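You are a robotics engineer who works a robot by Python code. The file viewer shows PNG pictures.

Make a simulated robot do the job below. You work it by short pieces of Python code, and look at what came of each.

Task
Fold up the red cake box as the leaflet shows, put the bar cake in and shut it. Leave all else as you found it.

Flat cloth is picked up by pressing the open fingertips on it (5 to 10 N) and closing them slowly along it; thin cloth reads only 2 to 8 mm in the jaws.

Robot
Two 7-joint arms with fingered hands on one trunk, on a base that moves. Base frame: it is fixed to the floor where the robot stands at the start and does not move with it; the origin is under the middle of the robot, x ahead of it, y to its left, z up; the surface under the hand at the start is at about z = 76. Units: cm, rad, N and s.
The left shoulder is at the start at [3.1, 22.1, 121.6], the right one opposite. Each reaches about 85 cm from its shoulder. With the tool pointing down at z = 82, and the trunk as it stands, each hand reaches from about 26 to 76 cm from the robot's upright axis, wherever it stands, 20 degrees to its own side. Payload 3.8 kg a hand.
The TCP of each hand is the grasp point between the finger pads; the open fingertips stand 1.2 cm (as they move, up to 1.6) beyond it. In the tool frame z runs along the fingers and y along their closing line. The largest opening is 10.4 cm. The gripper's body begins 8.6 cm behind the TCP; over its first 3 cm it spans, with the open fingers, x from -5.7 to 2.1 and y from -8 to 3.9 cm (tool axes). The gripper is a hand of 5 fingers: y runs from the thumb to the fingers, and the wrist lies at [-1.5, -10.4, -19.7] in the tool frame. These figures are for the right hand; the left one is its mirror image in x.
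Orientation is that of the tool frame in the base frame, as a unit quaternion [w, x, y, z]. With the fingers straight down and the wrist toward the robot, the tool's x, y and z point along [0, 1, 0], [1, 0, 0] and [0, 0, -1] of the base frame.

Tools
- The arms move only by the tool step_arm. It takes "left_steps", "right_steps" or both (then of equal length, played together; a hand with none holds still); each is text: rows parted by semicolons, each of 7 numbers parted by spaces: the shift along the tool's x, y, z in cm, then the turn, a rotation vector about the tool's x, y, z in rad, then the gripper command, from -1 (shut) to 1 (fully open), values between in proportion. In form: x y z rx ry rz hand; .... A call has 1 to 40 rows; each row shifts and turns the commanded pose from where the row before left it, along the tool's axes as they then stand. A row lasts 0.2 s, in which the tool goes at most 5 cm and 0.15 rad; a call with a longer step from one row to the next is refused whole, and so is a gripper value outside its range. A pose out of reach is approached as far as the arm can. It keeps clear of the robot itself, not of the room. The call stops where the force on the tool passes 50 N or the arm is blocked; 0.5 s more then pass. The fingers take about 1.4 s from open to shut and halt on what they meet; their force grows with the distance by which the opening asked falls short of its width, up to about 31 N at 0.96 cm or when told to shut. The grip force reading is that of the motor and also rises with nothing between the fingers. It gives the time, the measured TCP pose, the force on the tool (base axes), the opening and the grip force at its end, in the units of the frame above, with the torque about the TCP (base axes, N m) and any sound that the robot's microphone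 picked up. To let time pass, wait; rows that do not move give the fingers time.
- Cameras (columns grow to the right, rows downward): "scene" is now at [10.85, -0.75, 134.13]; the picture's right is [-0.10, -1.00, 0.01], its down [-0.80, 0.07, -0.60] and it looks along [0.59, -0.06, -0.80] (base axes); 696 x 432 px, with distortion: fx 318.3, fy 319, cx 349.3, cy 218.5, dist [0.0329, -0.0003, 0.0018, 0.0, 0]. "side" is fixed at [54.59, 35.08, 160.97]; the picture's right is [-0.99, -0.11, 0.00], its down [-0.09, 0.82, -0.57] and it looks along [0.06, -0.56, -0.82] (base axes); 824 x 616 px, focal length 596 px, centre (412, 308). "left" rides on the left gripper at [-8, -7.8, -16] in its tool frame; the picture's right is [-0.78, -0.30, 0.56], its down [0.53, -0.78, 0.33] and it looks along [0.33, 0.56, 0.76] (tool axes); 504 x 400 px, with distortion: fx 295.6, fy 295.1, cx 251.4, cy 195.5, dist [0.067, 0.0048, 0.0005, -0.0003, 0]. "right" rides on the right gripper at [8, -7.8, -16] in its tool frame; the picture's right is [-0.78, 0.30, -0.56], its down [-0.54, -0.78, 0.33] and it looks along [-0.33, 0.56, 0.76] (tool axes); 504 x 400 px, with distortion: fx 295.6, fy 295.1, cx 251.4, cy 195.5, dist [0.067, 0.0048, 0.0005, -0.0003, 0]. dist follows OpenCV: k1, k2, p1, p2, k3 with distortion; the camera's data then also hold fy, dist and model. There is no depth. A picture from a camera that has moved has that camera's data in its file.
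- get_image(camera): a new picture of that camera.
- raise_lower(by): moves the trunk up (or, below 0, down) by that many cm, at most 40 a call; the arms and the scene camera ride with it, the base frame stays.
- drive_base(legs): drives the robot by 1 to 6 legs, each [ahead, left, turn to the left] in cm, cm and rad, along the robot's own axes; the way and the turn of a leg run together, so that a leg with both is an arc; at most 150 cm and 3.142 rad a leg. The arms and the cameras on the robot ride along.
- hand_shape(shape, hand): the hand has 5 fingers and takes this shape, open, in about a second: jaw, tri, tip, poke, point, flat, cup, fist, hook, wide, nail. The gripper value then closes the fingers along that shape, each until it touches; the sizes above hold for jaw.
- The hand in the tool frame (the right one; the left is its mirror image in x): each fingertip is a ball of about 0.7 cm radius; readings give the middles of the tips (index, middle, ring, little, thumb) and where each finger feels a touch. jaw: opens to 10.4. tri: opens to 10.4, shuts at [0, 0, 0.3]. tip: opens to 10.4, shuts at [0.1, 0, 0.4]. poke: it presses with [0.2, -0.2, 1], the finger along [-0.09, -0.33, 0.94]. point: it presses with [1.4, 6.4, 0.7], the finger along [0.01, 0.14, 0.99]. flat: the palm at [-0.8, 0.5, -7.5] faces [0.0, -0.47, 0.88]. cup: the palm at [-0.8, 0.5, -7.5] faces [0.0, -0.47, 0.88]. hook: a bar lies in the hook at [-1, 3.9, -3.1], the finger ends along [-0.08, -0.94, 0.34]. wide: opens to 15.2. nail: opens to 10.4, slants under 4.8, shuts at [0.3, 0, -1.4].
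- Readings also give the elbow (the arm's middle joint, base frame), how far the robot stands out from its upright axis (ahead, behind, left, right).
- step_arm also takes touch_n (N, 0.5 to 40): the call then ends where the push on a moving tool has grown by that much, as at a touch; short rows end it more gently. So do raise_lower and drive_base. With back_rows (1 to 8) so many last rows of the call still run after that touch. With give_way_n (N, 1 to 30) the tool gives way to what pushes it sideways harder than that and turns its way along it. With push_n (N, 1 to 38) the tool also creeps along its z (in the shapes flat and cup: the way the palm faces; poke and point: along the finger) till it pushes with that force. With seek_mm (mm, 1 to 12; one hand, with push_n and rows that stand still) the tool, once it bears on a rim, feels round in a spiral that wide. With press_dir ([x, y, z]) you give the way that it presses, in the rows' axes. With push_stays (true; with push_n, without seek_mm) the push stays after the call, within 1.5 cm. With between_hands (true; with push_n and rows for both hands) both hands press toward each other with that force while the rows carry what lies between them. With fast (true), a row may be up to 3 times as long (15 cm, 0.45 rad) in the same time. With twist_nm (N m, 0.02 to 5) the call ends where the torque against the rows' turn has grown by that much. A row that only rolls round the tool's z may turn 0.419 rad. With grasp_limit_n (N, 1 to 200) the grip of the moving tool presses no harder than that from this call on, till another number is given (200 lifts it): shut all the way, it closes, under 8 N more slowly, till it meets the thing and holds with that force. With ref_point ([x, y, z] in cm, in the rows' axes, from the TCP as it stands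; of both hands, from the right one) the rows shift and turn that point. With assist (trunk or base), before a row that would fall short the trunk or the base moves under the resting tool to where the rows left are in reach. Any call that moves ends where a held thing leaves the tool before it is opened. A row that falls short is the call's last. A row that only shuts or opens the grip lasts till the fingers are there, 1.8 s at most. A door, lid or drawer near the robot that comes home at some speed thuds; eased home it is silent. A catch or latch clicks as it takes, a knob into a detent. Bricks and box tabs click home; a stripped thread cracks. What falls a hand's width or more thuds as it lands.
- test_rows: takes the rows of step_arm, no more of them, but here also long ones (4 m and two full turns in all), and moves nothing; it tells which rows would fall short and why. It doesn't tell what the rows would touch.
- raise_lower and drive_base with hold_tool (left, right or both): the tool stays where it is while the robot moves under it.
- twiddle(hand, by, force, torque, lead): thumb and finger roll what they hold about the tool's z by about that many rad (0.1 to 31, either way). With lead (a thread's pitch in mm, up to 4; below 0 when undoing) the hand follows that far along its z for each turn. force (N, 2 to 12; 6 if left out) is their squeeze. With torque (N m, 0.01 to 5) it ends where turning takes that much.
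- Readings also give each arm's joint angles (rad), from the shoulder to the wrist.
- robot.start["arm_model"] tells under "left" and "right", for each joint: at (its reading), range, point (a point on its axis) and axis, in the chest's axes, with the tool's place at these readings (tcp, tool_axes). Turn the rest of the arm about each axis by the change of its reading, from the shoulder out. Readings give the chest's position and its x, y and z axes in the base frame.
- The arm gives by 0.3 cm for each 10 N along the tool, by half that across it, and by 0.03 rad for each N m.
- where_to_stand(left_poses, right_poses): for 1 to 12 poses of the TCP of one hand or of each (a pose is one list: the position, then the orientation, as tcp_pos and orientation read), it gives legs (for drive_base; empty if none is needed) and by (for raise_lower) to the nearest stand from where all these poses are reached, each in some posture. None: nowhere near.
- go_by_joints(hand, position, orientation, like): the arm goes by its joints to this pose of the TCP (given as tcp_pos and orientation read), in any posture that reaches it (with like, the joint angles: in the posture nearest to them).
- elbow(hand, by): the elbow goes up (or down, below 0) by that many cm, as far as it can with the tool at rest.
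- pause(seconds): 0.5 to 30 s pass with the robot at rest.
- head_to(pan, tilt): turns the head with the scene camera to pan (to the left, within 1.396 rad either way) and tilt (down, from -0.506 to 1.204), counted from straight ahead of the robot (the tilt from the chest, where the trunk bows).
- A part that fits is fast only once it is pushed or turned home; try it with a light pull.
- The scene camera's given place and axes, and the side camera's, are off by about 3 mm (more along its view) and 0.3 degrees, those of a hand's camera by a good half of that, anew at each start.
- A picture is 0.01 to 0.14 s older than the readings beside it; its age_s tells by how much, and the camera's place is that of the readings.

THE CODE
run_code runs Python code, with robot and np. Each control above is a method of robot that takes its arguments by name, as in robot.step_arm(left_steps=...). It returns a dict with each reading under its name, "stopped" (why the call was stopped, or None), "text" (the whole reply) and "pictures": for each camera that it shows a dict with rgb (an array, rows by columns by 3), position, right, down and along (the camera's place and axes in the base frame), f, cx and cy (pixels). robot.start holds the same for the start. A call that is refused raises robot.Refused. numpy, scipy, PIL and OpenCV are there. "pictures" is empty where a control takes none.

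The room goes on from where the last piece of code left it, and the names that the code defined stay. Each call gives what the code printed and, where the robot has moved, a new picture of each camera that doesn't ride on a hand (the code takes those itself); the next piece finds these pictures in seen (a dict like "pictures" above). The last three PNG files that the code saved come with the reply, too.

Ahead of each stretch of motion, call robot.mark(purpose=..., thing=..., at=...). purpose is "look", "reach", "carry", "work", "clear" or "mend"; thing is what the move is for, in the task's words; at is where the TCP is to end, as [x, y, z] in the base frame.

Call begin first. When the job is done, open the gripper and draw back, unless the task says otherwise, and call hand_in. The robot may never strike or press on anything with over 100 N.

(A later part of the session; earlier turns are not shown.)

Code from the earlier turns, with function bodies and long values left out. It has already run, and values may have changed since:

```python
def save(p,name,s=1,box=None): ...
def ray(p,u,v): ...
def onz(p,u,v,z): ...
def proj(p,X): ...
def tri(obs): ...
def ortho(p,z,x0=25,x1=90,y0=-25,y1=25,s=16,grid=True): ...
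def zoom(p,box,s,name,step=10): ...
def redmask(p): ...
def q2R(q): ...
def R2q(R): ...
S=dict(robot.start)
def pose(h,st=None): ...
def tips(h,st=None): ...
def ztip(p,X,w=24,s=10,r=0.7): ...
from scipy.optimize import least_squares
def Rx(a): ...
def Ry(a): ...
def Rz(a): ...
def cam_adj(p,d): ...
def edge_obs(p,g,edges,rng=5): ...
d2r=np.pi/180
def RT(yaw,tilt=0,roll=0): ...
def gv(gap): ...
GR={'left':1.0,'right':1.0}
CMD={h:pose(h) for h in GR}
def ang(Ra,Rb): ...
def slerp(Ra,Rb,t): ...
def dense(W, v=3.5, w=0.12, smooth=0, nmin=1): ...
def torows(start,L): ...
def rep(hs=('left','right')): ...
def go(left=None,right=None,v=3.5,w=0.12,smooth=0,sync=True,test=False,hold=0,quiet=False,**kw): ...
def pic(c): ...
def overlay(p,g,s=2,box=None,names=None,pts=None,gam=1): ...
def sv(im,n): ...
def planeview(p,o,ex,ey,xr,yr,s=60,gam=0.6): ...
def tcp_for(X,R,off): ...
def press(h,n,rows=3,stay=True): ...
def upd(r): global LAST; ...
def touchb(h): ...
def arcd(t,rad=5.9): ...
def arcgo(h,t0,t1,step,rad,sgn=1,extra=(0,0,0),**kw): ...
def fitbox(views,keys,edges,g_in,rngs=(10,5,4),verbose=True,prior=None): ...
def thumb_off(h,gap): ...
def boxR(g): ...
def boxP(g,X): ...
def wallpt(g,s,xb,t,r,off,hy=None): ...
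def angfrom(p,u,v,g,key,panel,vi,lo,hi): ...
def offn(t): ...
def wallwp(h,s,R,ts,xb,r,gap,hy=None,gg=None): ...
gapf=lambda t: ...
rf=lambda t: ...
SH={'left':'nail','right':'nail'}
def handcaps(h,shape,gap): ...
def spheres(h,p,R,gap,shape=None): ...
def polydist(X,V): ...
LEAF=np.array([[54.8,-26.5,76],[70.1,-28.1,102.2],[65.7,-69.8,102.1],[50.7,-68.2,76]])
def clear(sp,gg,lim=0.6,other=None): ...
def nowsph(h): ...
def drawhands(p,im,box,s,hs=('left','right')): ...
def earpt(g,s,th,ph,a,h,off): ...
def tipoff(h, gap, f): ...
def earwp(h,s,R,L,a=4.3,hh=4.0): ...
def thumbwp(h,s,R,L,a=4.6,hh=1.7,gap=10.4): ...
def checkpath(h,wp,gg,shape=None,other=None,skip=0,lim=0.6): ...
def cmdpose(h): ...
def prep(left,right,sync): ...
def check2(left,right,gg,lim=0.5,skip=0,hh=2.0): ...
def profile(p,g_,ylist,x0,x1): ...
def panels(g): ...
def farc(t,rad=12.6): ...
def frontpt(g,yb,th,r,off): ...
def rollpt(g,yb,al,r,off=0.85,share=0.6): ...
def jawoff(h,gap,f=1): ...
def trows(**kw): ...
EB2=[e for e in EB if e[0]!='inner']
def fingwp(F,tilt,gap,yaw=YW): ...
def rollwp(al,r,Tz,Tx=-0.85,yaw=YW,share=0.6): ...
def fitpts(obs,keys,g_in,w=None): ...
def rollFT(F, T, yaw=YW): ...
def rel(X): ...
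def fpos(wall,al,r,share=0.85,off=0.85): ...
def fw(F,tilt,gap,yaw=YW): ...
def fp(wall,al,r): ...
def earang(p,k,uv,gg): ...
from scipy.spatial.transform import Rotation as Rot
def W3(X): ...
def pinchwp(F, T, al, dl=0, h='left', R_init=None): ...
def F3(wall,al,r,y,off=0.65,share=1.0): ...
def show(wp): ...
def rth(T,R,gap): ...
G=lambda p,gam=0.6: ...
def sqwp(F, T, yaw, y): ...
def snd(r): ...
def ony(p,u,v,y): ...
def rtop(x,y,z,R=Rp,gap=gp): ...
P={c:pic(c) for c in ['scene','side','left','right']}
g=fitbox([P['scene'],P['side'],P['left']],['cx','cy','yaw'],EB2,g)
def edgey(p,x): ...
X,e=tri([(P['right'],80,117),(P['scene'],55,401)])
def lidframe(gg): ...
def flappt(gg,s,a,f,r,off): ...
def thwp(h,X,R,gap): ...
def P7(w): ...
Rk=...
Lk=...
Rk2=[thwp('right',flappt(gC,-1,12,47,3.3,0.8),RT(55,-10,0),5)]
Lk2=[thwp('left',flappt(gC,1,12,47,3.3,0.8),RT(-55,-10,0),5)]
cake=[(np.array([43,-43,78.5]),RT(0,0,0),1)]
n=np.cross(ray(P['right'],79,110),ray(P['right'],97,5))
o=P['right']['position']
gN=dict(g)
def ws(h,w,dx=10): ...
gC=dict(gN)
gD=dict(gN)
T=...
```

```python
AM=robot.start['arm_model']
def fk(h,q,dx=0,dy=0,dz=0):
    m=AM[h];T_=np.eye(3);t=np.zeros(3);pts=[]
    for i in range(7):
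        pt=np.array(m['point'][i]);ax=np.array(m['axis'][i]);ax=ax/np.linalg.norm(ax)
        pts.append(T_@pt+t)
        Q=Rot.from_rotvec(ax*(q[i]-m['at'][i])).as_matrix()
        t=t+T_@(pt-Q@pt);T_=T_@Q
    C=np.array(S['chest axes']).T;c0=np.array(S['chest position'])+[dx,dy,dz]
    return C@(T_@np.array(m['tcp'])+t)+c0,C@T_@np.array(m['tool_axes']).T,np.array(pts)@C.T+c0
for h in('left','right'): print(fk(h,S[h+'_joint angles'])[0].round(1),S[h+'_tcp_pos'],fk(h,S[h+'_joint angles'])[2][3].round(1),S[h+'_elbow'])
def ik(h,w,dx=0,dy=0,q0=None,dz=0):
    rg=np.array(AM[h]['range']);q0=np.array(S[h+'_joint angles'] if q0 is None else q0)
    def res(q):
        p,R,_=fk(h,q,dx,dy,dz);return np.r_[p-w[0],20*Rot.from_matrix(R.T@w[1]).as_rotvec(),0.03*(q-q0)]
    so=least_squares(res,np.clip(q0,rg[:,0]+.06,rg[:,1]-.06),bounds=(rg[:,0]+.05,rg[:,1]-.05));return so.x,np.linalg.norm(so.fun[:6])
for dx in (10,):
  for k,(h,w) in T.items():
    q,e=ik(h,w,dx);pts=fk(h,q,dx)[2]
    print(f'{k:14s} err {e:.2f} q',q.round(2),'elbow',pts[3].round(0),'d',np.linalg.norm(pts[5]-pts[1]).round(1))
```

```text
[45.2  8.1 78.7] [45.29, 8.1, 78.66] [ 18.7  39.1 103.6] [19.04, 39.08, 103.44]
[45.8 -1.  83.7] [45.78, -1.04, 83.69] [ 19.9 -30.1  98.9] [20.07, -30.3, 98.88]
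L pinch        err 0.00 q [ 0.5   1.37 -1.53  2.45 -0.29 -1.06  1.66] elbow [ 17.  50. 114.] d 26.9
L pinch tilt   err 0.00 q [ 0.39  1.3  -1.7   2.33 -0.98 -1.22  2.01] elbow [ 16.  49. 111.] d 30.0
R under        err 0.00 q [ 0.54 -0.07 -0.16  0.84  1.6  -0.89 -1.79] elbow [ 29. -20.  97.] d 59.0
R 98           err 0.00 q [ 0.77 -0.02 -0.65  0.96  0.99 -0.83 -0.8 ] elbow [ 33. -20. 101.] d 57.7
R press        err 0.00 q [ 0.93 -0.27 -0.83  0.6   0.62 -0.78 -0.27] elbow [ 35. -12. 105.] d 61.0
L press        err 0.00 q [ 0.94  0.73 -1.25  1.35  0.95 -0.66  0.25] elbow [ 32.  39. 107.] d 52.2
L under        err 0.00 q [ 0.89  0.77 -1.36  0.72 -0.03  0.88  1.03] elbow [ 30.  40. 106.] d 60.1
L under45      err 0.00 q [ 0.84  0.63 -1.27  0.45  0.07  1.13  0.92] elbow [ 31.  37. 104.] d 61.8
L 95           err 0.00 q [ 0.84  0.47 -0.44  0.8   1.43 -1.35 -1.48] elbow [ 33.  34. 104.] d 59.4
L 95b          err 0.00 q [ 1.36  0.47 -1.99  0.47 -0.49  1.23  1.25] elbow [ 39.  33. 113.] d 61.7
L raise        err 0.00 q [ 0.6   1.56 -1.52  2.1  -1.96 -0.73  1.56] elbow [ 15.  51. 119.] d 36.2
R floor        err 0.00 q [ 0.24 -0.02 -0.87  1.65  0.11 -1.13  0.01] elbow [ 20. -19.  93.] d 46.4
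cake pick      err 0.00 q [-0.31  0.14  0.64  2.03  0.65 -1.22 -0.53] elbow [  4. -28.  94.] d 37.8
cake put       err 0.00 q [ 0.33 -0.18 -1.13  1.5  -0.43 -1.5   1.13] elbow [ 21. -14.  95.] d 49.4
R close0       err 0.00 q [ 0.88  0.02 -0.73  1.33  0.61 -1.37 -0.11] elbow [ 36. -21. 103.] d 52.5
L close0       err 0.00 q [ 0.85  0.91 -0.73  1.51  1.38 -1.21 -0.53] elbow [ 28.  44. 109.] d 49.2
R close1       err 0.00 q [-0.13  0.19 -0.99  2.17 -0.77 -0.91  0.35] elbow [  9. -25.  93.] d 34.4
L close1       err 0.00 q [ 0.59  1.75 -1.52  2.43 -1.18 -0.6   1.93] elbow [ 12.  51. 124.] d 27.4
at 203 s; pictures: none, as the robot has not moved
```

```python
gN=dict(g);gN.update(cx=44.8,cy=6.5,yaw=0)
gC=dict(gN);gC.update(aB=48*d2r,aL=10*d2r);gD=dict(gN);gD.update(aB=90*d2r,aL=50*d2r)
Rn=RT(-72,5,12)
T={'L pinch':('left',(np.array([36.6,9.9,78.6]),RT(-3,4,0),0)),'L pinch tilt':('left',(np.array([36.2,9.9,78.6]),RT(-3,25,0),0)),
'R under':('right',thwp('right',flappt(gN,-1,7,22,3.8,0.8),RT(48,45,0),4.5)),'R 60':('right',thwp('right',flappt(gN,-1,7,60,4.0,0.8),RT(55,30,0),4.5)),'R 92':('right',thwp('right',flappt(gN,-1,7,92,4.0,0.8),RT(60,15,0),4.5)),
'R press':('right',thwp('right',boxP(gN,[19,-3,77]),RT(50,0,0),2.8)),'L press':('left',thwp('left',boxP(gN,[20,3,77]),RT(-35,0,0),2.8)),
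'L nail':('left',(tcp_for(flappt(gN,1,8.5,0,5.8,-0.55),Rn,thumb_off('left',4.3)),Rn,0)),'L 95':('left',thwp('left',flappt(gN,1,8,95,4.0,0.8),RT(-75,8,0),4)),
'L 95b':('left',thwp('left',flappt(gN,1,7.5,90,3.0,0.8),RT(-85,0,0),0.2)),
'L raise':('left',(np.array([50.3,15.8,90]),Ry(-80*d2r)@RT(-85,0,0),0)),
'R floor':('right',thwp('right',boxP(gN,[0,-4,77]),RT(50,0,0),2.8)),
'cake pick':('right',(np.array([43,-43,78.5]),RT(0,0,0),1)),'cake put':('right',(np.array([45,6.5,78.6]),RT(0,0,0),1)),
'R close0':('right',thwp('right',flappt(gC,-1,11.5,47,3.3,0.8),RT(50,-5,0),5)),'L close0':('left',thwp('left',flappt(gC,1,11.5,47,3.3,0.8),RT(-50,-5,0),5)),
'R close1':('right',thwp('right',flappt(gD,-1,11.5,90,3.3,0.8),Ry(-35*d2r)@RT(36,0,0),4)),'L close1':('left',thwp('left',flappt(gD,1,11.5,90,3.3,0.8),Ry(-35*d2r)@RT(-36,0,0),4))}
for dx in (8,):
  for k,(h,w) in T.items():
    q,e=ik(h,w,dx);pts=fk(h,q,dx)[2]
    c=clear(spheres(h,w[0],w[1],4.5),gN,-9)
    print(f'{k:14s} err {e:.2f} q',q.round(2),'elbow',pts[3].round(0),'wrist',pts[5].round(0),'d',np.linalg.norm(pts[5]-pts[1]).round(1),ws(h,w,dx),c)
```

```text
L pinch        err 0.00 q [ 0.53  0.94 -1.5   2.35 -0.21 -1.37  1.52] elbow [ 20.  44. 104.] wrist [25. 12. 98.] d 29.5 legs: [] by: 0.0 {}
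L pinch tilt   err 0.00 q [ 0.43  0.92 -1.68  2.26 -0.82 -1.41  1.76] elbow [ 18.  43. 103.] wrist [19. 12. 92.] d 32.0 legs: [] by: 0.0 {}
R under        err 0.00 q [ 0.39  0.03 -0.05  1.07  1.6  -0.8  -1.7 ] elbow [ 23. -23.  95.] wrist [ 55. -22.  86.] d 56.4 legs: [] by: -10.0 {'wrist-leaf': 1.12, 'wrist-leaf2': 1.12}
R 60           err 0.00 q [ 0.53  0.18 -0.35  1.14  1.34 -0.79 -1.2 ] elbow [ 26. -26.  97.] wrist [ 58. -20.  93.] d 55.4 legs: [] by: -10.0 {}
R 92           err 0.00 q [ 0.72  0.17 -0.54  1.07  1.11 -0.92 -0.91] elbow [ 30. -26. 100.] wrist [ 62. -15.  98.] d 56.4 legs: [] by: -10.0 {}
R press        err 0.00 q [ 0.77  0.01 -0.72  0.98  0.67 -0.93 -0.38] elbow [ 31. -20. 101.] wrist [60. -4. 97.] d 57.5 legs: [] by: -20.0 {}
L press        err 0.00 q [ 0.97  0.5  -1.23  1.22  0.96 -0.71  0.1 ] elbow [ 33.  33. 105.] wrist [59. 15. 97.] d 54.3 legs: [] by: -10.0 {}
L nail         err 0.00 q [ 1.33  0.52 -1.99  0.81 -0.38  0.59  1.36] elbow [ 36.  34. 112.] wrist [63. 30. 94.] d 59.4 legs: [] by: -20.0 {}
L 95           err 0.00 q [ 0.92  0.3  -0.54  0.75  1.36 -1.23 -1.36] elbow [ 34.  29. 105.] wrist [66. 27. 99.] d 59.9 legs: [] by: -20.0 {}
L 95b          err 0.00 q [ 1.01  0.25 -0.6   0.59  1.28 -1.34 -1.52] elbow [ 35.  28. 107.] wrist [68. 26. 99.] d 61.1 legs: [] by: -20.0 {}
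L raise        err 0.00 q [ 0.79  1.3  -1.67  2.17 -1.52 -0.66  1.05] elbow [ 18.  49. 113.] wrist [31. 26. 94.] d 34.4 legs: [] by: 0.0 {}
R floor        err 0.00 q [ 0.16  0.2  -0.68  1.84  0.31 -1.15 -0.16] elbow [ 16. -26.  93.] wrist [41. -5. 97.] d 42.3 legs: [] by: 0.0 {}
cake pick      err 0.00 q [-0.26  0.18  0.6   1.99  0.63 -1.21 -0.49] elbow [  4. -29.  94.] wrist [ 33. -44.  98.] d 38.8 legs: [] by: 0.0 {}
cake put       err 0.00 q [ 0.14  0.03 -0.9   1.82 -0.43 -1.43  0.89] elbow [ 15. -21.  92.] wrist [35.  5. 98.] d 42.9 legs: [] by: 10.0 {}
R close0       err 0.00 q [ 0.84  0.23 -0.63  1.42  0.76 -1.4  -0.25] elbow [ 33. -27. 103.] wrist [ 60. -11. 112.] d 50.8 legs: [] by: -10.0 {}
L close0       err 0.00 q [ 0.98  0.71 -0.89  1.49  1.23 -1.19 -0.32] elbow [ 31.  39. 109.] wrist [ 60.  24. 112.] d 49.6 legs: [] by: 0.0 {}
R close1       err 0.00 q [-0.65 -0.19 -0.42  2.36 -0.   -0.58 -0.82] elbow [ -6. -15.  98.] wrist [ 27.  -9. 100.] d 29.2 legs: [] by: 0.0 {}
L close1       err 0.14 q [ 0.6   1.37 -1.46  2.46 -0.7  -0.8   1.35] elbow [ 16.  50. 114.] wrist [ 27.  22. 100.] d 26.4 legs: [] by: 0.0 {}
at 203 s; pictures: scene, side
```

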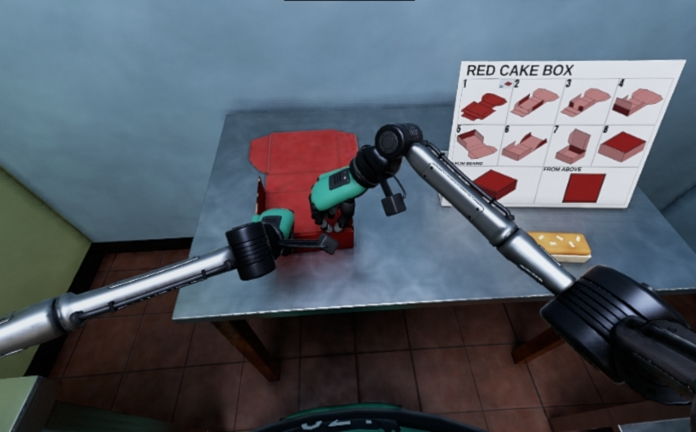

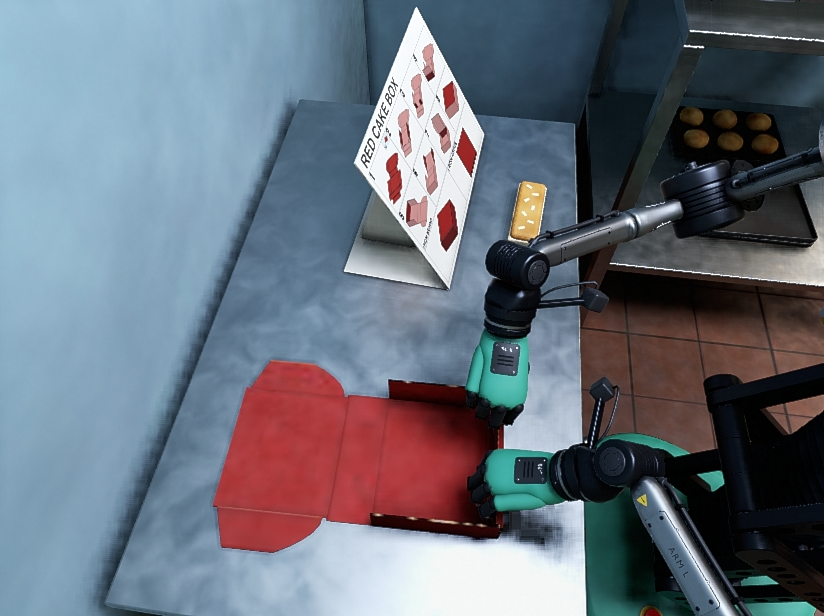

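```python
pm,Rm=pose('left');p,R=CMD['left'];print(pm,p)
RnR=RT(72,5,-12);RnL=RT(-72,5,12)
pr,Rr_=pose('right')
pl0=np.array([pm[0],pm[1],pm[2]-0.03]);pl1=pl0+[-7.8,0.5,0]
Lw=[(pl0,R,-1.0),(pl1,R,-1.0)]
Rw=[(pr+[0,0,1.5],Rr_,gv(0.8)),(np.array([52,-7.5,88.5]),RnR,gv(4))]
print(trows(left=Lw,right=Rw,v=1.2))
check2(None,Rw,g,lim=0.3,skip=1,hh=2.5)
robot.mark(purpose='carry',thing='cake box, nearer so its lid is in reach',at=pl1.tolist())
r=go(left=Lw,right=Rw,v=1.3,w=0.08,sync='cmd',hold=1)
p,R=CMD['left']
Lw=[(p+[0,0,0.1],R,gv(3.2)),(p+[0.3,0,5.8],R,gv(3.2)),(np.array([47,10,87.5]),RT(-30,0,0),gv(2.8))]
print(trows(left=Lw,v=2.5))
if not r['stopped']:
    robot.mark(purpose='clear',thing='front wall of the cake box',at=Lw[-1][0].tolist())
    r=go(left=Lw,v=2.5,sync='cmd')
P={c:pic(c) for c in ['scene','side','left','right']}
g2=dict(g);g2.update(cx=g['cx']-7.8,cy=g['cy']+0.5)
g=fitbox([P['scene'],P['side'],P['right'],P['left']],['cx','cy','yaw'],EB2,g2,rngs=(14,8,5,4))
sv(overlay(P['side'],g,2,(240,330,620,600),gam=0.7),'a.png')
sv(overlay(P['left'],g,2,gam=0.7),'b.png')
```

```text
[45.29  8.1  78.66] [44.96854094  8.19920681 78.21646966]
10 rows: every row is in reach
t 205.9 stopped: None {'left_touch': [[-0.23, 0.77, 0.2], [0.93, 0.67, 0.11], [2.65, 0.59, -0.06], [4.24, 0.58, -1.3], [0.21, -0.27, -0.04]]}
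  left tcp [37.56, 8.56, 78.59] F [1.4, -0.9, 4.2] gap 1.16 30.5 thumb [37.01  8.79 78.57] index [38.71  8.28 78.35]
  right tcp [52.07, -7.71, 88.37] F [0.7, 0.4, 1.0] gap 3.99 0.0 thumb [ 51.33 -10.43  87.87] index [53.   -5.16 88.22]
11 rows: every row is in reach
t 208.7 stopped: None {}
  left tcp [46.78, 10.18, 87.38] F [0.5, -0.8, -0.3] gap 2.66 0.1 thumb [44.85 11.29 87.09] index [48.31  8.57 86.98]
  right tcp [52.08, -7.68, 88.34] F [0.5, 0.9, 0.3] gap 3.99 0.1 thumb [ 51.34 -10.4   87.84] index [53.01 -5.13 88.19]
fit 32.0 [27, 56, 32, 28] {'cx': 45.99, 'cy': 5.78, 'yaw': 2.35}
at 209 s; pictures: scene, side, a.png, b.png
```

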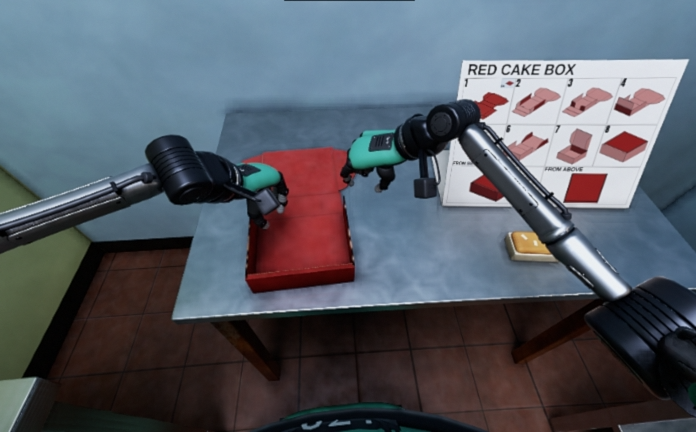

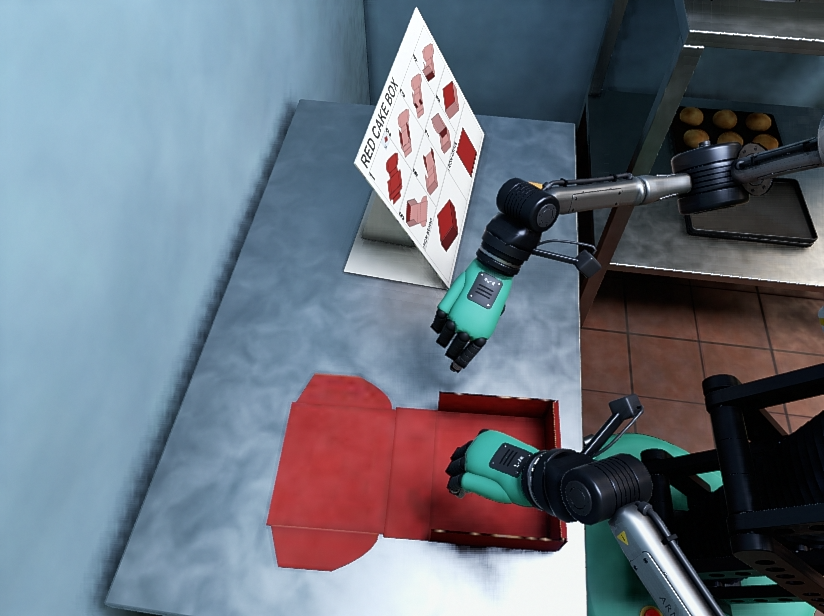

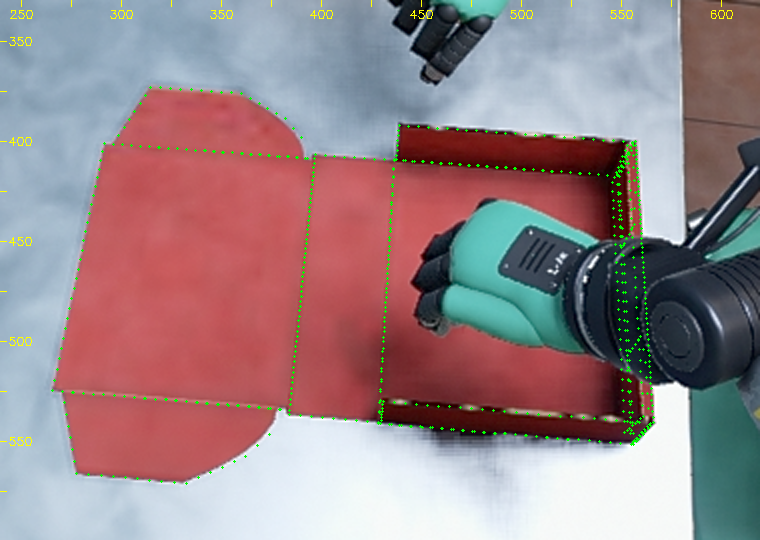

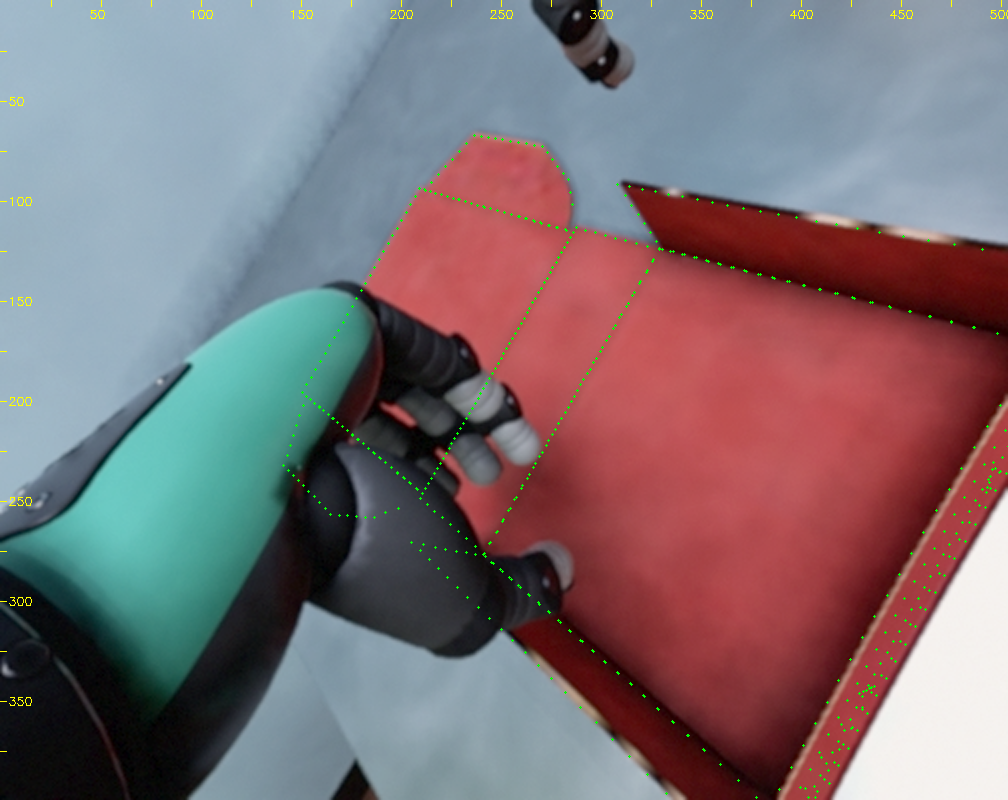

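```python
pr,Rr_=pose('right')
sp=spheres('right',pr+[11,0,0],Rr_,10.4,'nail');N_,X_,r_=sp
print('leaflet',(polydist(X_,LEAF)-r_).min().round(1))
pts=fk('right',S['right_joint angles'],11)[2];arm=np.linspace(pts[3],pts[5],12);print('forearm',polydist(arm,LEAF).min().round(1),pts[3].round(0),pts[5].round(0))
print(S['left_elbow'],S['stands out'])
# side-camera view of the trunk against the table edge
for uv in [(645,455),(706,380),(585,470)]:
    print(uv,[onz(P['side'],*uv,z).round(0).tolist() for z in (25,50,76,95)])
```

```text
leaflet 11.1
forearm 16.7 [ 29. -34.  99.] [ 57. -18. 107.]
[19.95, 43.56, 110.15] [57.0, 31.6, 50.5, 41.9]
(645, 455) [[5.0, -21.0, 25.0], [14.0, -11.0, 50.0], [24.0, -0.0, 76.0], [31.0, 8.0, 95.0]]
(706, 380) [[-12.0, -43.0, 25.0], [0.0, -29.0, 50.0], [13.0, -14.0, 76.0], [22.0, -3.0, 95.0]]
(585, 470) [[20.0, -16.0, 25.0], [26.0, -6.0, 50.0], [33.0, 3.0, 76.0], [37.0, 10.0, 95.0]]
at 209 s; pictures: none, as the robot has not moved
```

```python
robot.mark(purpose='reach',thing='lid flaps of the cake box',at=(pr+[11,0,0]).tolist())
r=robot.drive_base(legs=[[11,0,0]]);upd(r);rep();print(S['robot x, y, heading'],S['chest position'])
r=robot.hand_shape(shape='nail',hand='right');upd(r);SH['right']='nail';GR['right']=1.0
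for h in('left','right'): CMD[h]=pose(h)
P={c:pic(c) for c in ['scene','side','left','right']}
for c in P: fitbox([P[c]],['cx','cy','yaw'],EB2,g,rngs=(10,5,4))
sv(overlay(P['scene'],g,3,(200,130,480,400),gam=0.7),'a.png')
sv(overlay(P['right'],g,2,gam=0.7),'b.png')
sv(overlay(P['left'],g,2,gam=0.7),'c.png')
```

```text
t 210.3 stopped: None {}
  left tcp [57.81, 10.07, 87.56] F [0.2, 0.3, 1.0] gap 2.65 0.1 thumb [55.88 11.18 87.27] index [59.34  8.46 87.16]
  right tcp [62.96, -7.64, 88.42] F [0.4, 0.1, 0.4] gap 3.99 0.0 thumb [ 62.22 -10.36  87.93] index [63.89 -5.09 88.27]
[10.7, 0.15, 0.004] [10.05, -0.04, 121.74]
fit 2.3 [41] {'cx': 46.01, 'cy': 5.58, 'yaw': 2.63}
fit 0.7 [56] {'cx': 45.98, 'cy': 5.78, 'yaw': 2.36}
fit 0.4 [36] {'cx': 46.12, 'cy': 5.6, 'yaw': 2.34}
fit 1.1 [56] {'cx': 45.93, 'cy': 5.76, 'yaw': 2.32}
at 213 s; pictures: scene, side, a.png, b.png, c.png
```

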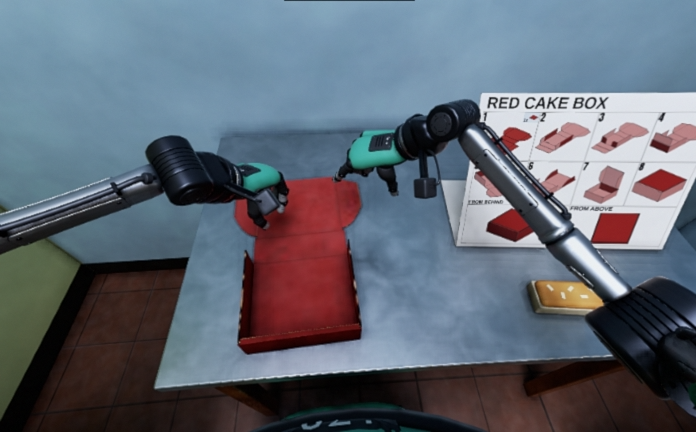

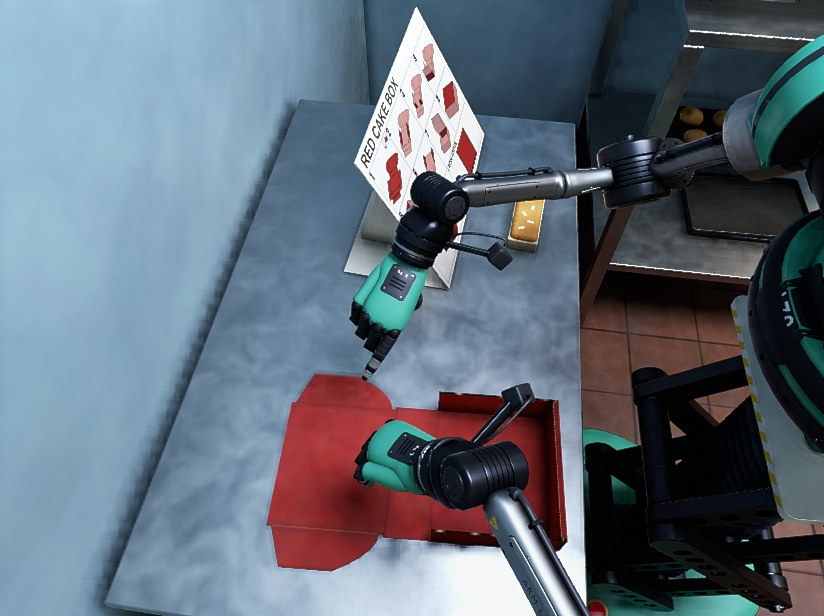

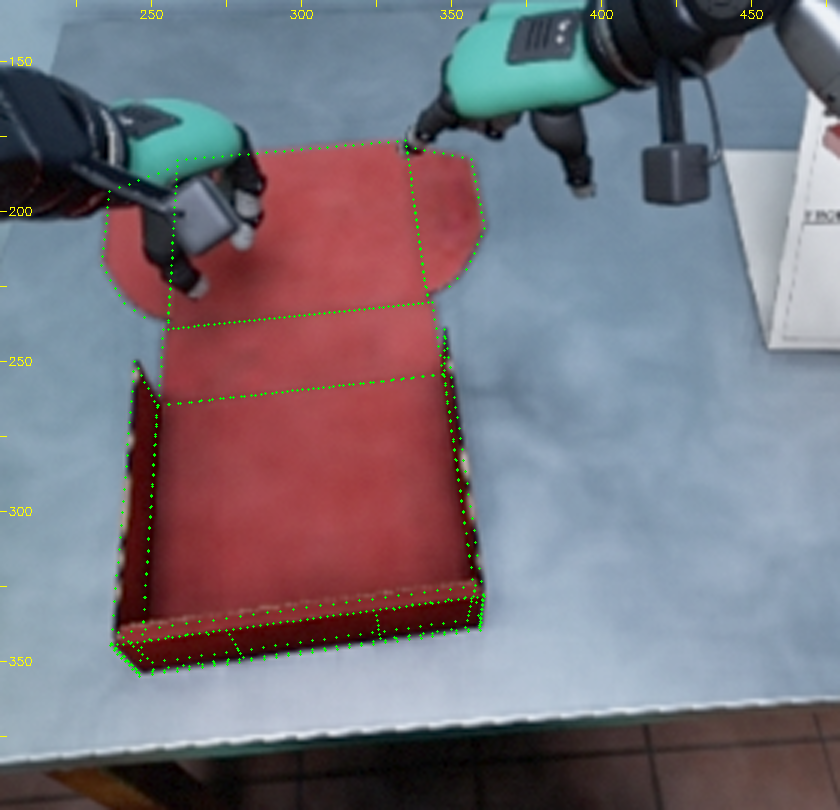

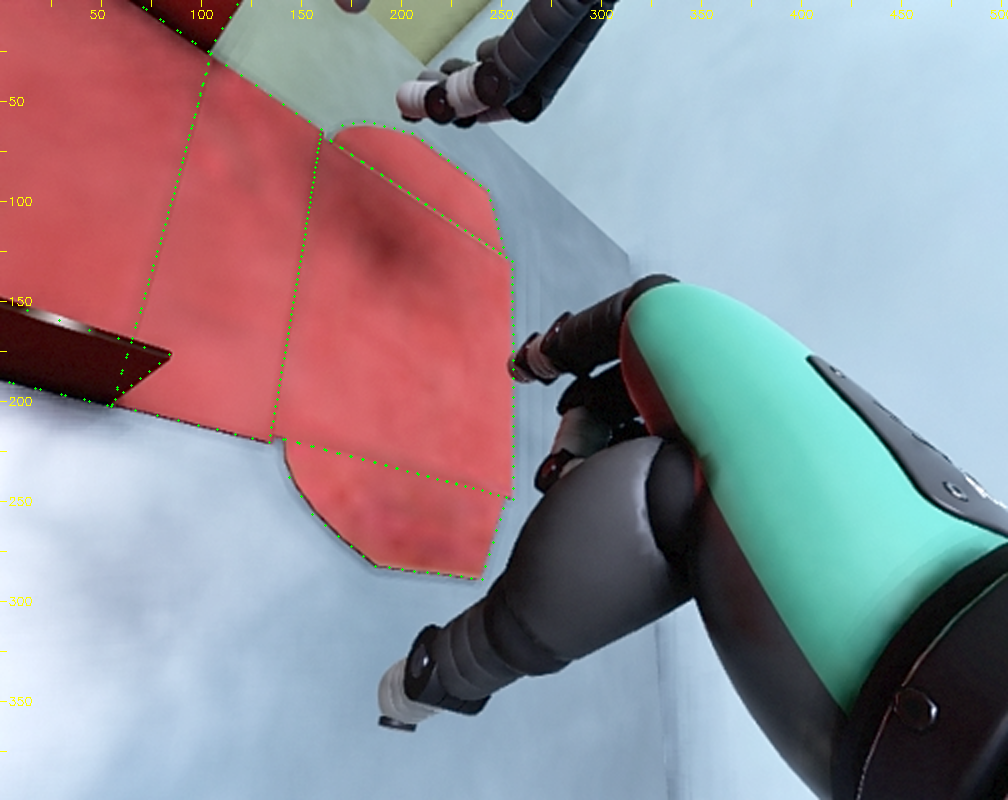

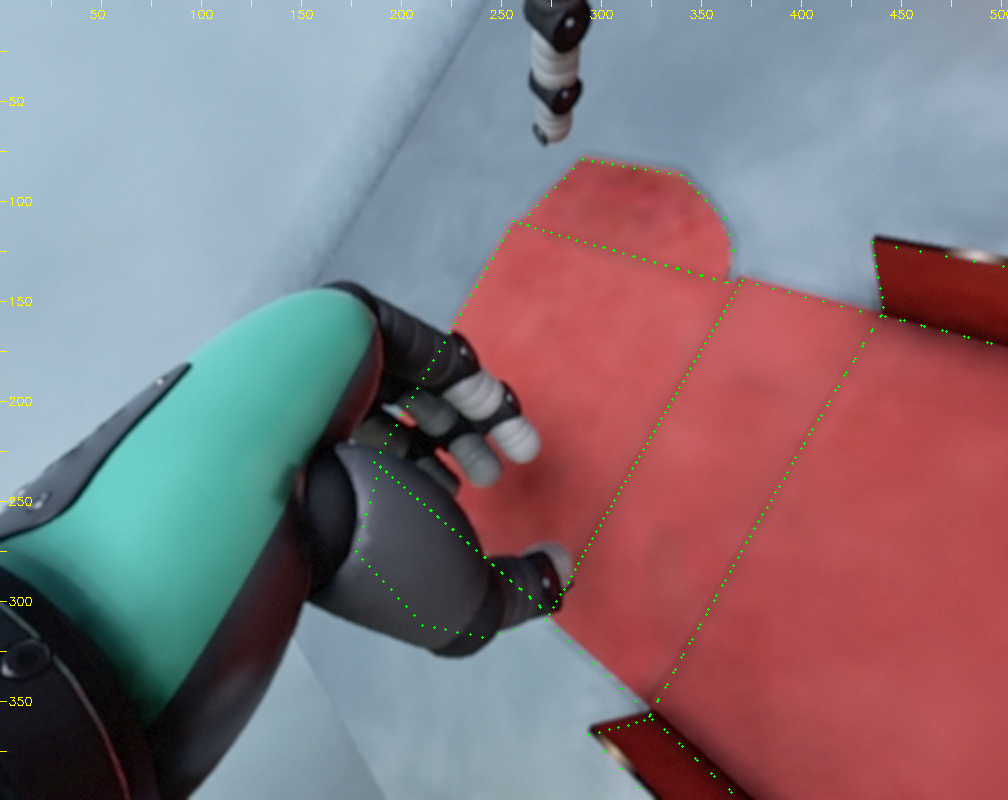

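```python
import linecache
g=fitbox(list(P.values()),['cx','cy','yaw'],EB2,g)
ks=[k for k in linecache.cache if k.startswith('code')]
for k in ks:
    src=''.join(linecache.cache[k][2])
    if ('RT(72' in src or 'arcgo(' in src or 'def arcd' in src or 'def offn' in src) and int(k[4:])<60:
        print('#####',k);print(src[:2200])
```

```text
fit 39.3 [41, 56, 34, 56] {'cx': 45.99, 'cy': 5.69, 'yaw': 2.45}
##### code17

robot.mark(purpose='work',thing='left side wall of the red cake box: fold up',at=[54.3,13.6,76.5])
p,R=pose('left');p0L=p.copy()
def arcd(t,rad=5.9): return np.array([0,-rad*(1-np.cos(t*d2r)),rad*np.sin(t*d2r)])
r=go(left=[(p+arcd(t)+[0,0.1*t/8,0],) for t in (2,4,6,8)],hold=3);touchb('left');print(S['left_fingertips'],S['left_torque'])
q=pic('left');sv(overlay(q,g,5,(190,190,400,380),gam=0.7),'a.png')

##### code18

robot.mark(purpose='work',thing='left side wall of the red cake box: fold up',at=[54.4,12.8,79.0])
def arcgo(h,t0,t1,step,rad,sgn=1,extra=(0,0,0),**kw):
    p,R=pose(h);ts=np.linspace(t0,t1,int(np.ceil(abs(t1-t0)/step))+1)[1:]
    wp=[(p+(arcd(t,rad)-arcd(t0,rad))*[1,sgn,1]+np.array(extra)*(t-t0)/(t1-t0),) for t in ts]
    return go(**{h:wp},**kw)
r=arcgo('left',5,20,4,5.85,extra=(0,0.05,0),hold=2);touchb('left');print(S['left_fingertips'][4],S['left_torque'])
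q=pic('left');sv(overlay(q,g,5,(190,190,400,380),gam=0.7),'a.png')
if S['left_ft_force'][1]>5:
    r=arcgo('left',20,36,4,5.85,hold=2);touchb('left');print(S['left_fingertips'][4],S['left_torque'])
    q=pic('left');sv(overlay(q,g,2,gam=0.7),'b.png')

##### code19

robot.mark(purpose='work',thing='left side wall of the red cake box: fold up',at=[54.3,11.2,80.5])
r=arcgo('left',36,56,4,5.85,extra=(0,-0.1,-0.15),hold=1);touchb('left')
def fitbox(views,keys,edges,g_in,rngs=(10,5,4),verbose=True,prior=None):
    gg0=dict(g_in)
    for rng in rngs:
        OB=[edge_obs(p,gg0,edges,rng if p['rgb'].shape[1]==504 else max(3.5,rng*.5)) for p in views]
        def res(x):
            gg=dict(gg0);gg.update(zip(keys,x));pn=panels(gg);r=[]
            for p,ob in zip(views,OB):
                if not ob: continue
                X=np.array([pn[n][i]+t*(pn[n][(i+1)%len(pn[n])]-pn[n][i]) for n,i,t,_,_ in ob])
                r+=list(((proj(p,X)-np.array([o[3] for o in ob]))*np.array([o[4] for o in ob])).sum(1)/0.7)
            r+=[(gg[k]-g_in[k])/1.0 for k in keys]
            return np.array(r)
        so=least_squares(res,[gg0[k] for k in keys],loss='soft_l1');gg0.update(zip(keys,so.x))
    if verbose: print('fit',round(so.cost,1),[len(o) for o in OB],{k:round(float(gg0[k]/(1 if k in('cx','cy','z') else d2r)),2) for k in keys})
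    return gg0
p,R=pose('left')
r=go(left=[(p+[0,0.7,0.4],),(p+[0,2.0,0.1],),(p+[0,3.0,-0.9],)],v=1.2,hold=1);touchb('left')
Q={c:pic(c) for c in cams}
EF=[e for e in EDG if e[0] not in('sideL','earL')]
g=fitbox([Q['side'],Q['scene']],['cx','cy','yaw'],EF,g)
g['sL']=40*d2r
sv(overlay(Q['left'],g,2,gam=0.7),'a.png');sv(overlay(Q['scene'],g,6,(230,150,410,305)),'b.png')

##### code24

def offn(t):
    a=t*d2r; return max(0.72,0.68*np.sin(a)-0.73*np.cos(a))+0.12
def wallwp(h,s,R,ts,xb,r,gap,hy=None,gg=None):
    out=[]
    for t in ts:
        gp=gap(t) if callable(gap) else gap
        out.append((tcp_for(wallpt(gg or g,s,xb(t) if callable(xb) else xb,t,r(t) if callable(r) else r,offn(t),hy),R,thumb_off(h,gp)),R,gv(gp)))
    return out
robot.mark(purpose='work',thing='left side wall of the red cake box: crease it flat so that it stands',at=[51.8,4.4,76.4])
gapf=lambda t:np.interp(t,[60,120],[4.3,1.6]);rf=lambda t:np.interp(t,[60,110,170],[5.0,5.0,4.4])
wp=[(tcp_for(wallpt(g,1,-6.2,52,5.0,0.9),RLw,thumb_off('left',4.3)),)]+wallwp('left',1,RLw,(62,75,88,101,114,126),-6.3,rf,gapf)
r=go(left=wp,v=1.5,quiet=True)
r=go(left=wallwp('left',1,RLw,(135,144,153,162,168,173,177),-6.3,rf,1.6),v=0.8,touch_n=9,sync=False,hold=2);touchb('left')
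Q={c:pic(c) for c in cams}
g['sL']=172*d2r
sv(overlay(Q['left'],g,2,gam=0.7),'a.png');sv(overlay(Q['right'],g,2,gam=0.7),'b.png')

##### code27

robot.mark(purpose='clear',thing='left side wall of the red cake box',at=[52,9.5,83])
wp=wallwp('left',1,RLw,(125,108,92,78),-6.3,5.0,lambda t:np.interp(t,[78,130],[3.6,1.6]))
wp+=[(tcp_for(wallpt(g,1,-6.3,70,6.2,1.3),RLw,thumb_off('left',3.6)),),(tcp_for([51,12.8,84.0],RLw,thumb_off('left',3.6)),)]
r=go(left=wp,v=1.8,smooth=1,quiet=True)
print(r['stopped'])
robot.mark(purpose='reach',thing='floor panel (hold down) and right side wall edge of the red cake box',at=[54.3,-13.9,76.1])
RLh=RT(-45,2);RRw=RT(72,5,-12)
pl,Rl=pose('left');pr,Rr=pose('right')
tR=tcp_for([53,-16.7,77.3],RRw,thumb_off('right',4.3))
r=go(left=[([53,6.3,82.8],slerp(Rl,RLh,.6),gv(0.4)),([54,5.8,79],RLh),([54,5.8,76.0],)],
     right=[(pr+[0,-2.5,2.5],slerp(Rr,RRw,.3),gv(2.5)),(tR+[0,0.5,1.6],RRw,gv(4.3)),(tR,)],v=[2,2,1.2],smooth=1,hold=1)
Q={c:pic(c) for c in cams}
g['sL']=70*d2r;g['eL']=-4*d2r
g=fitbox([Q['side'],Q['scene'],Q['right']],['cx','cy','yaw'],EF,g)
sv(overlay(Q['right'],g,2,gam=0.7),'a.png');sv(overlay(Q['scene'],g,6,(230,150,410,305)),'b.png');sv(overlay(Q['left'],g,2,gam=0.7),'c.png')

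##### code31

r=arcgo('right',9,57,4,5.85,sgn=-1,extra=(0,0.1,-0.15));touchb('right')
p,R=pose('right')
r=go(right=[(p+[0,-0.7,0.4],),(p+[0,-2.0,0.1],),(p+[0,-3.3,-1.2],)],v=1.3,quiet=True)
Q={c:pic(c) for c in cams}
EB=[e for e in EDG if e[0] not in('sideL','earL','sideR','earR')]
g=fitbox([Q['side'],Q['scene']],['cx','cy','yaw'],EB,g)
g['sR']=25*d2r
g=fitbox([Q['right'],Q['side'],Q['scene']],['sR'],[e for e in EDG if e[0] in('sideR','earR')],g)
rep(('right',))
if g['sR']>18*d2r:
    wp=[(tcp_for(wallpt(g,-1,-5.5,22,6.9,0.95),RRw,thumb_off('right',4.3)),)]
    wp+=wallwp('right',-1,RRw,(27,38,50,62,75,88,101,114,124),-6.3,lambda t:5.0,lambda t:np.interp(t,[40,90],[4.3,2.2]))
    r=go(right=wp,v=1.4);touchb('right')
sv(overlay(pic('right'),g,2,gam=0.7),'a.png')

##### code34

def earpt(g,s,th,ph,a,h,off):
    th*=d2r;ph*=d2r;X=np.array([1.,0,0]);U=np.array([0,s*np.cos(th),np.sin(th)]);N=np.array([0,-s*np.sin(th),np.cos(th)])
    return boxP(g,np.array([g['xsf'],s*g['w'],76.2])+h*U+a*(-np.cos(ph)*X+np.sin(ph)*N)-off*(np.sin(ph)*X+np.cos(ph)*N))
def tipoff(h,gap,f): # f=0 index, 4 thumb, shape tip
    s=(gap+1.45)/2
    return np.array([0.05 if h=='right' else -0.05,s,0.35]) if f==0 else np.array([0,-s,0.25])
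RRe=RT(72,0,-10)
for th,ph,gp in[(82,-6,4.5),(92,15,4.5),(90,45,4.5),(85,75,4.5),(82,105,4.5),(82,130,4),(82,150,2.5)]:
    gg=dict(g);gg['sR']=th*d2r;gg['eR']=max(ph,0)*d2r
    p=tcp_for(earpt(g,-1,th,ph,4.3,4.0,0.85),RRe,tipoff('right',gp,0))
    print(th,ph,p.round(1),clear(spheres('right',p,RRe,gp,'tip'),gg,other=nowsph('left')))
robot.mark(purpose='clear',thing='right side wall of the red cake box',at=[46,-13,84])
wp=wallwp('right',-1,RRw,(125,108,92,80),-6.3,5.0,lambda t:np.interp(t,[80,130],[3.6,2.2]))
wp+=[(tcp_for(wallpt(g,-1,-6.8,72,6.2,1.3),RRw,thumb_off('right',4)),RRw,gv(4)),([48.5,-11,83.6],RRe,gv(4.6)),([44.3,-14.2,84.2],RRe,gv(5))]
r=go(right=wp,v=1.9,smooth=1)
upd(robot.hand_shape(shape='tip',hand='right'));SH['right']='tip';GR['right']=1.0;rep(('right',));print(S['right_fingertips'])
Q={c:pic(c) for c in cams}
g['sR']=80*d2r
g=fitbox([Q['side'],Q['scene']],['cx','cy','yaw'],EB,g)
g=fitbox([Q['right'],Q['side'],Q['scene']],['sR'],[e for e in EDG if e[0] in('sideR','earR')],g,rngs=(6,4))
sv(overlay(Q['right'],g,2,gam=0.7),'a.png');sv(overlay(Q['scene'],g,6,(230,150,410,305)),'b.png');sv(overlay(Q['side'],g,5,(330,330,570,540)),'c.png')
at 213 s; pictures: none, as the robot has not moved
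```

```python
yb=g['yaw']/d2r
RnR=RT(72+yb,5,-12);RnL=RT(-72+yb,5,12)
def lidpt(a,y,z): return boxP(g,[14.6+a,y,z])
def nailwp(h,X,R,gap=4.3): return (tcp_for(X,R,thumb_off(h,gap)),R,gv(gap))
def flapwp(h,s,R,f,a,r_,gap=4.3): return nailwp(h,flappt(g,s,a,f,r_,offn(f)),R,gap)
RLp=RT(-35,0,0)
Lw=[(lidpt(6,4,81),RLp,gv(1.5)),(lidpt(7.3,3.8,77.75),RLp,gv(1.5))]
Rw=[nailwp('right',lidpt(8,-16,80),RnR),nailwp('right',lidpt(8,-15.6,77.35),RnR)]
print(trows(left=Lw,right=Rw,v=2))
check2(Lw,Rw,g,lim=0.3,hh=3)
spL=spheres('left',Lw[-1][0]-[0,0,0.3],RLp,1.5)
for f in (25,45,70,92):
    w_=flapwp('right',-1,RnR,f,8,4.3);g3=dict(g);g3['fR']=f*d2r
    q,e=ik('right',w_);pts=fk('right',q)[2]
    print(f,clear(spheres('right',w_[0],w_[1],4.3),g3,0.5,spL),q.round(2),np.linalg.norm(pts[5]-pts[1]).round(1))
```

```text
9 rows: every row is in reach
  row 11 left [67.7 10.4 77.8] {'middle-lid': 0.25, 'index-lid': 0.3}
25 {'thumb-flapR': 0.02, 'HH index-index': 5.0} [ 0.74  0.18 -0.61  0.98  1.05 -0.94 -1.2 ] 57.5
45 {'thumb-flapR': -0.0, 'HH index-index': 4.3} [ 0.74  0.19 -0.62  1.03  1.03 -0.96 -1.14] 56.9
70 {'thumb-flapR': -0.04, 'HH index-index': 2.9} [ 0.75  0.18 -0.63  1.06  1.01 -0.97 -1.09] 56.5
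92 {'thumb-flapR': -0.07, 'HH index-index': 1.4} [ 0.76  0.15 -0.65  1.06  0.98 -0.97 -1.05] 56.5
at 215 s; pictures: scene, side
```

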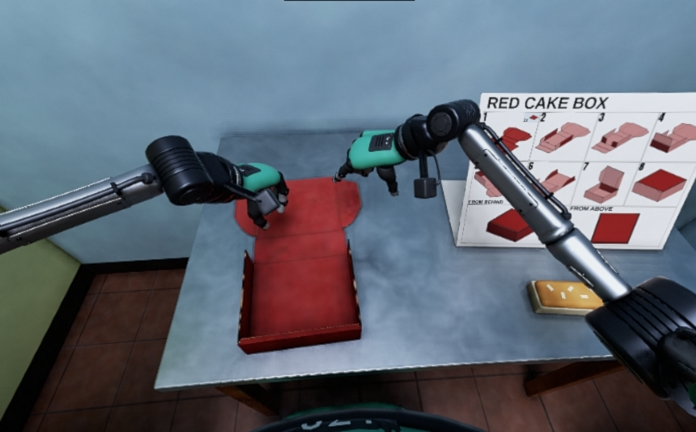

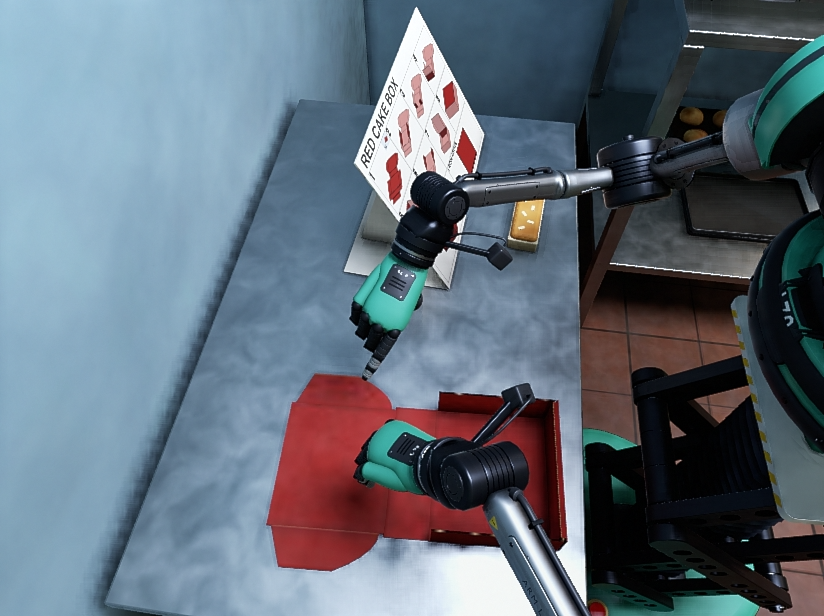

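```python
Lw=[(lidpt(6,5,81),RLp,gv(1.5)),(lidpt(7.3,4.8,77.7),RLp,gv(1.5))]
robot.mark(purpose='reach',thing='lid (hold down) and right lid flap',at=Rw[-1][0].tolist())
r=go(left=Lw,right=Rw,v=[2.4,1.2],smooth=1,hold=1)
robot.mark(purpose='work',thing='lid of the cake box, hold it down',at=(Lw[-1][0]-[0,0,0.4]).tolist())
r=press('left',23,rows=5)
p,R=pose('right')
robot.mark(purpose='reach',thing='edge of the right lid flap',at=(p-[0,0,0.6]).tolist())
r=go(right=[(p+[0,0,-1.0],)],v=0.2,touch_n=2.5);touchb('right')
P={c:pic(c) for c in ['scene','side','left','right']}
g=fitbox(list(P.values()),['cx','cy','yaw'],EB2,g)
print(rel(tips('right')[4]))
sv(overlay(P['right'],g,5,(130,150,340,350),gam=0.7),'a.png')
```

```text
t 218.7 stopped: None {}
  left tcp [67.52, 11.61, 77.99] F [0.3, 0.2, 0.9] gap 1.38 0.1 thumb [66.28 12.5  77.61] index [68.44 10.24 77.59]
  right tcp [70.36, -5.98, 76.17] F [-0.5, -0.7, 0.6] gap 4.35 0.1 thumb [69.28 -8.8  77.31] index [70.7  -3.16 77.7 ]
t 220.3 stopped: None {'left_touch': [[-1.0, 0.71, 0.95], [0.74, 0.93, 0.95], None, None, [-0.41, -1.09, 1.08]]}
  left tcp [67.53, 11.54, 77.2] F [-1.6, 0.5, 16.7] gap 1.72 8.8 thumb [66.76 11.97 77.19] index [67.78 10.64 76.97]
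  right tcp [70.16, -5.93, 76.3] F [0.2, 0.4, 0.1] gap 4.35 0.0 thumb [69.08 -8.75 77.44] index [70.5  -3.11 77.83]
t 221.9 stopped: stopped in row 5 (right hand): the force on the tool changed by as much as was asked; the commanded pose now lies on the row's line, as far along as the tool got {'left_touch': [[-0.81, 0.61, 0.89], [0.71, 0.87, 1.02], None, None, [-0.36, -0.82, 0.9]], 'right_touch': [None, None, None, None, [0.58, -2.66, -0.8]]}
  left tcp [67.76, 11.29, 77.19] F [-3.5, 2.0, 24.0] gap 1.37 1.6 thumb [67.26 11.69 77.22] index [68.04 10.5  76.93]
  right tcp [70.22, -6.09, 75.51] F [-1.2, -0.6, 1.1] gap 4.35 0.0 thumb [68.96 -8.95 76.61] index [70.55 -3.27 77.04]
   touch right 4 base [68.79 -8.5  75.94] rel tip (tool) [0.42 0.33 0.63]
fit 16.2 [22, 33, 7, 13] {'cx': 46.28, 'cy': 5.58, 'yaw': 1.97}
[ 30.82 -15.3    0.41]
at 222 s; pictures: scene, side, a.png
```

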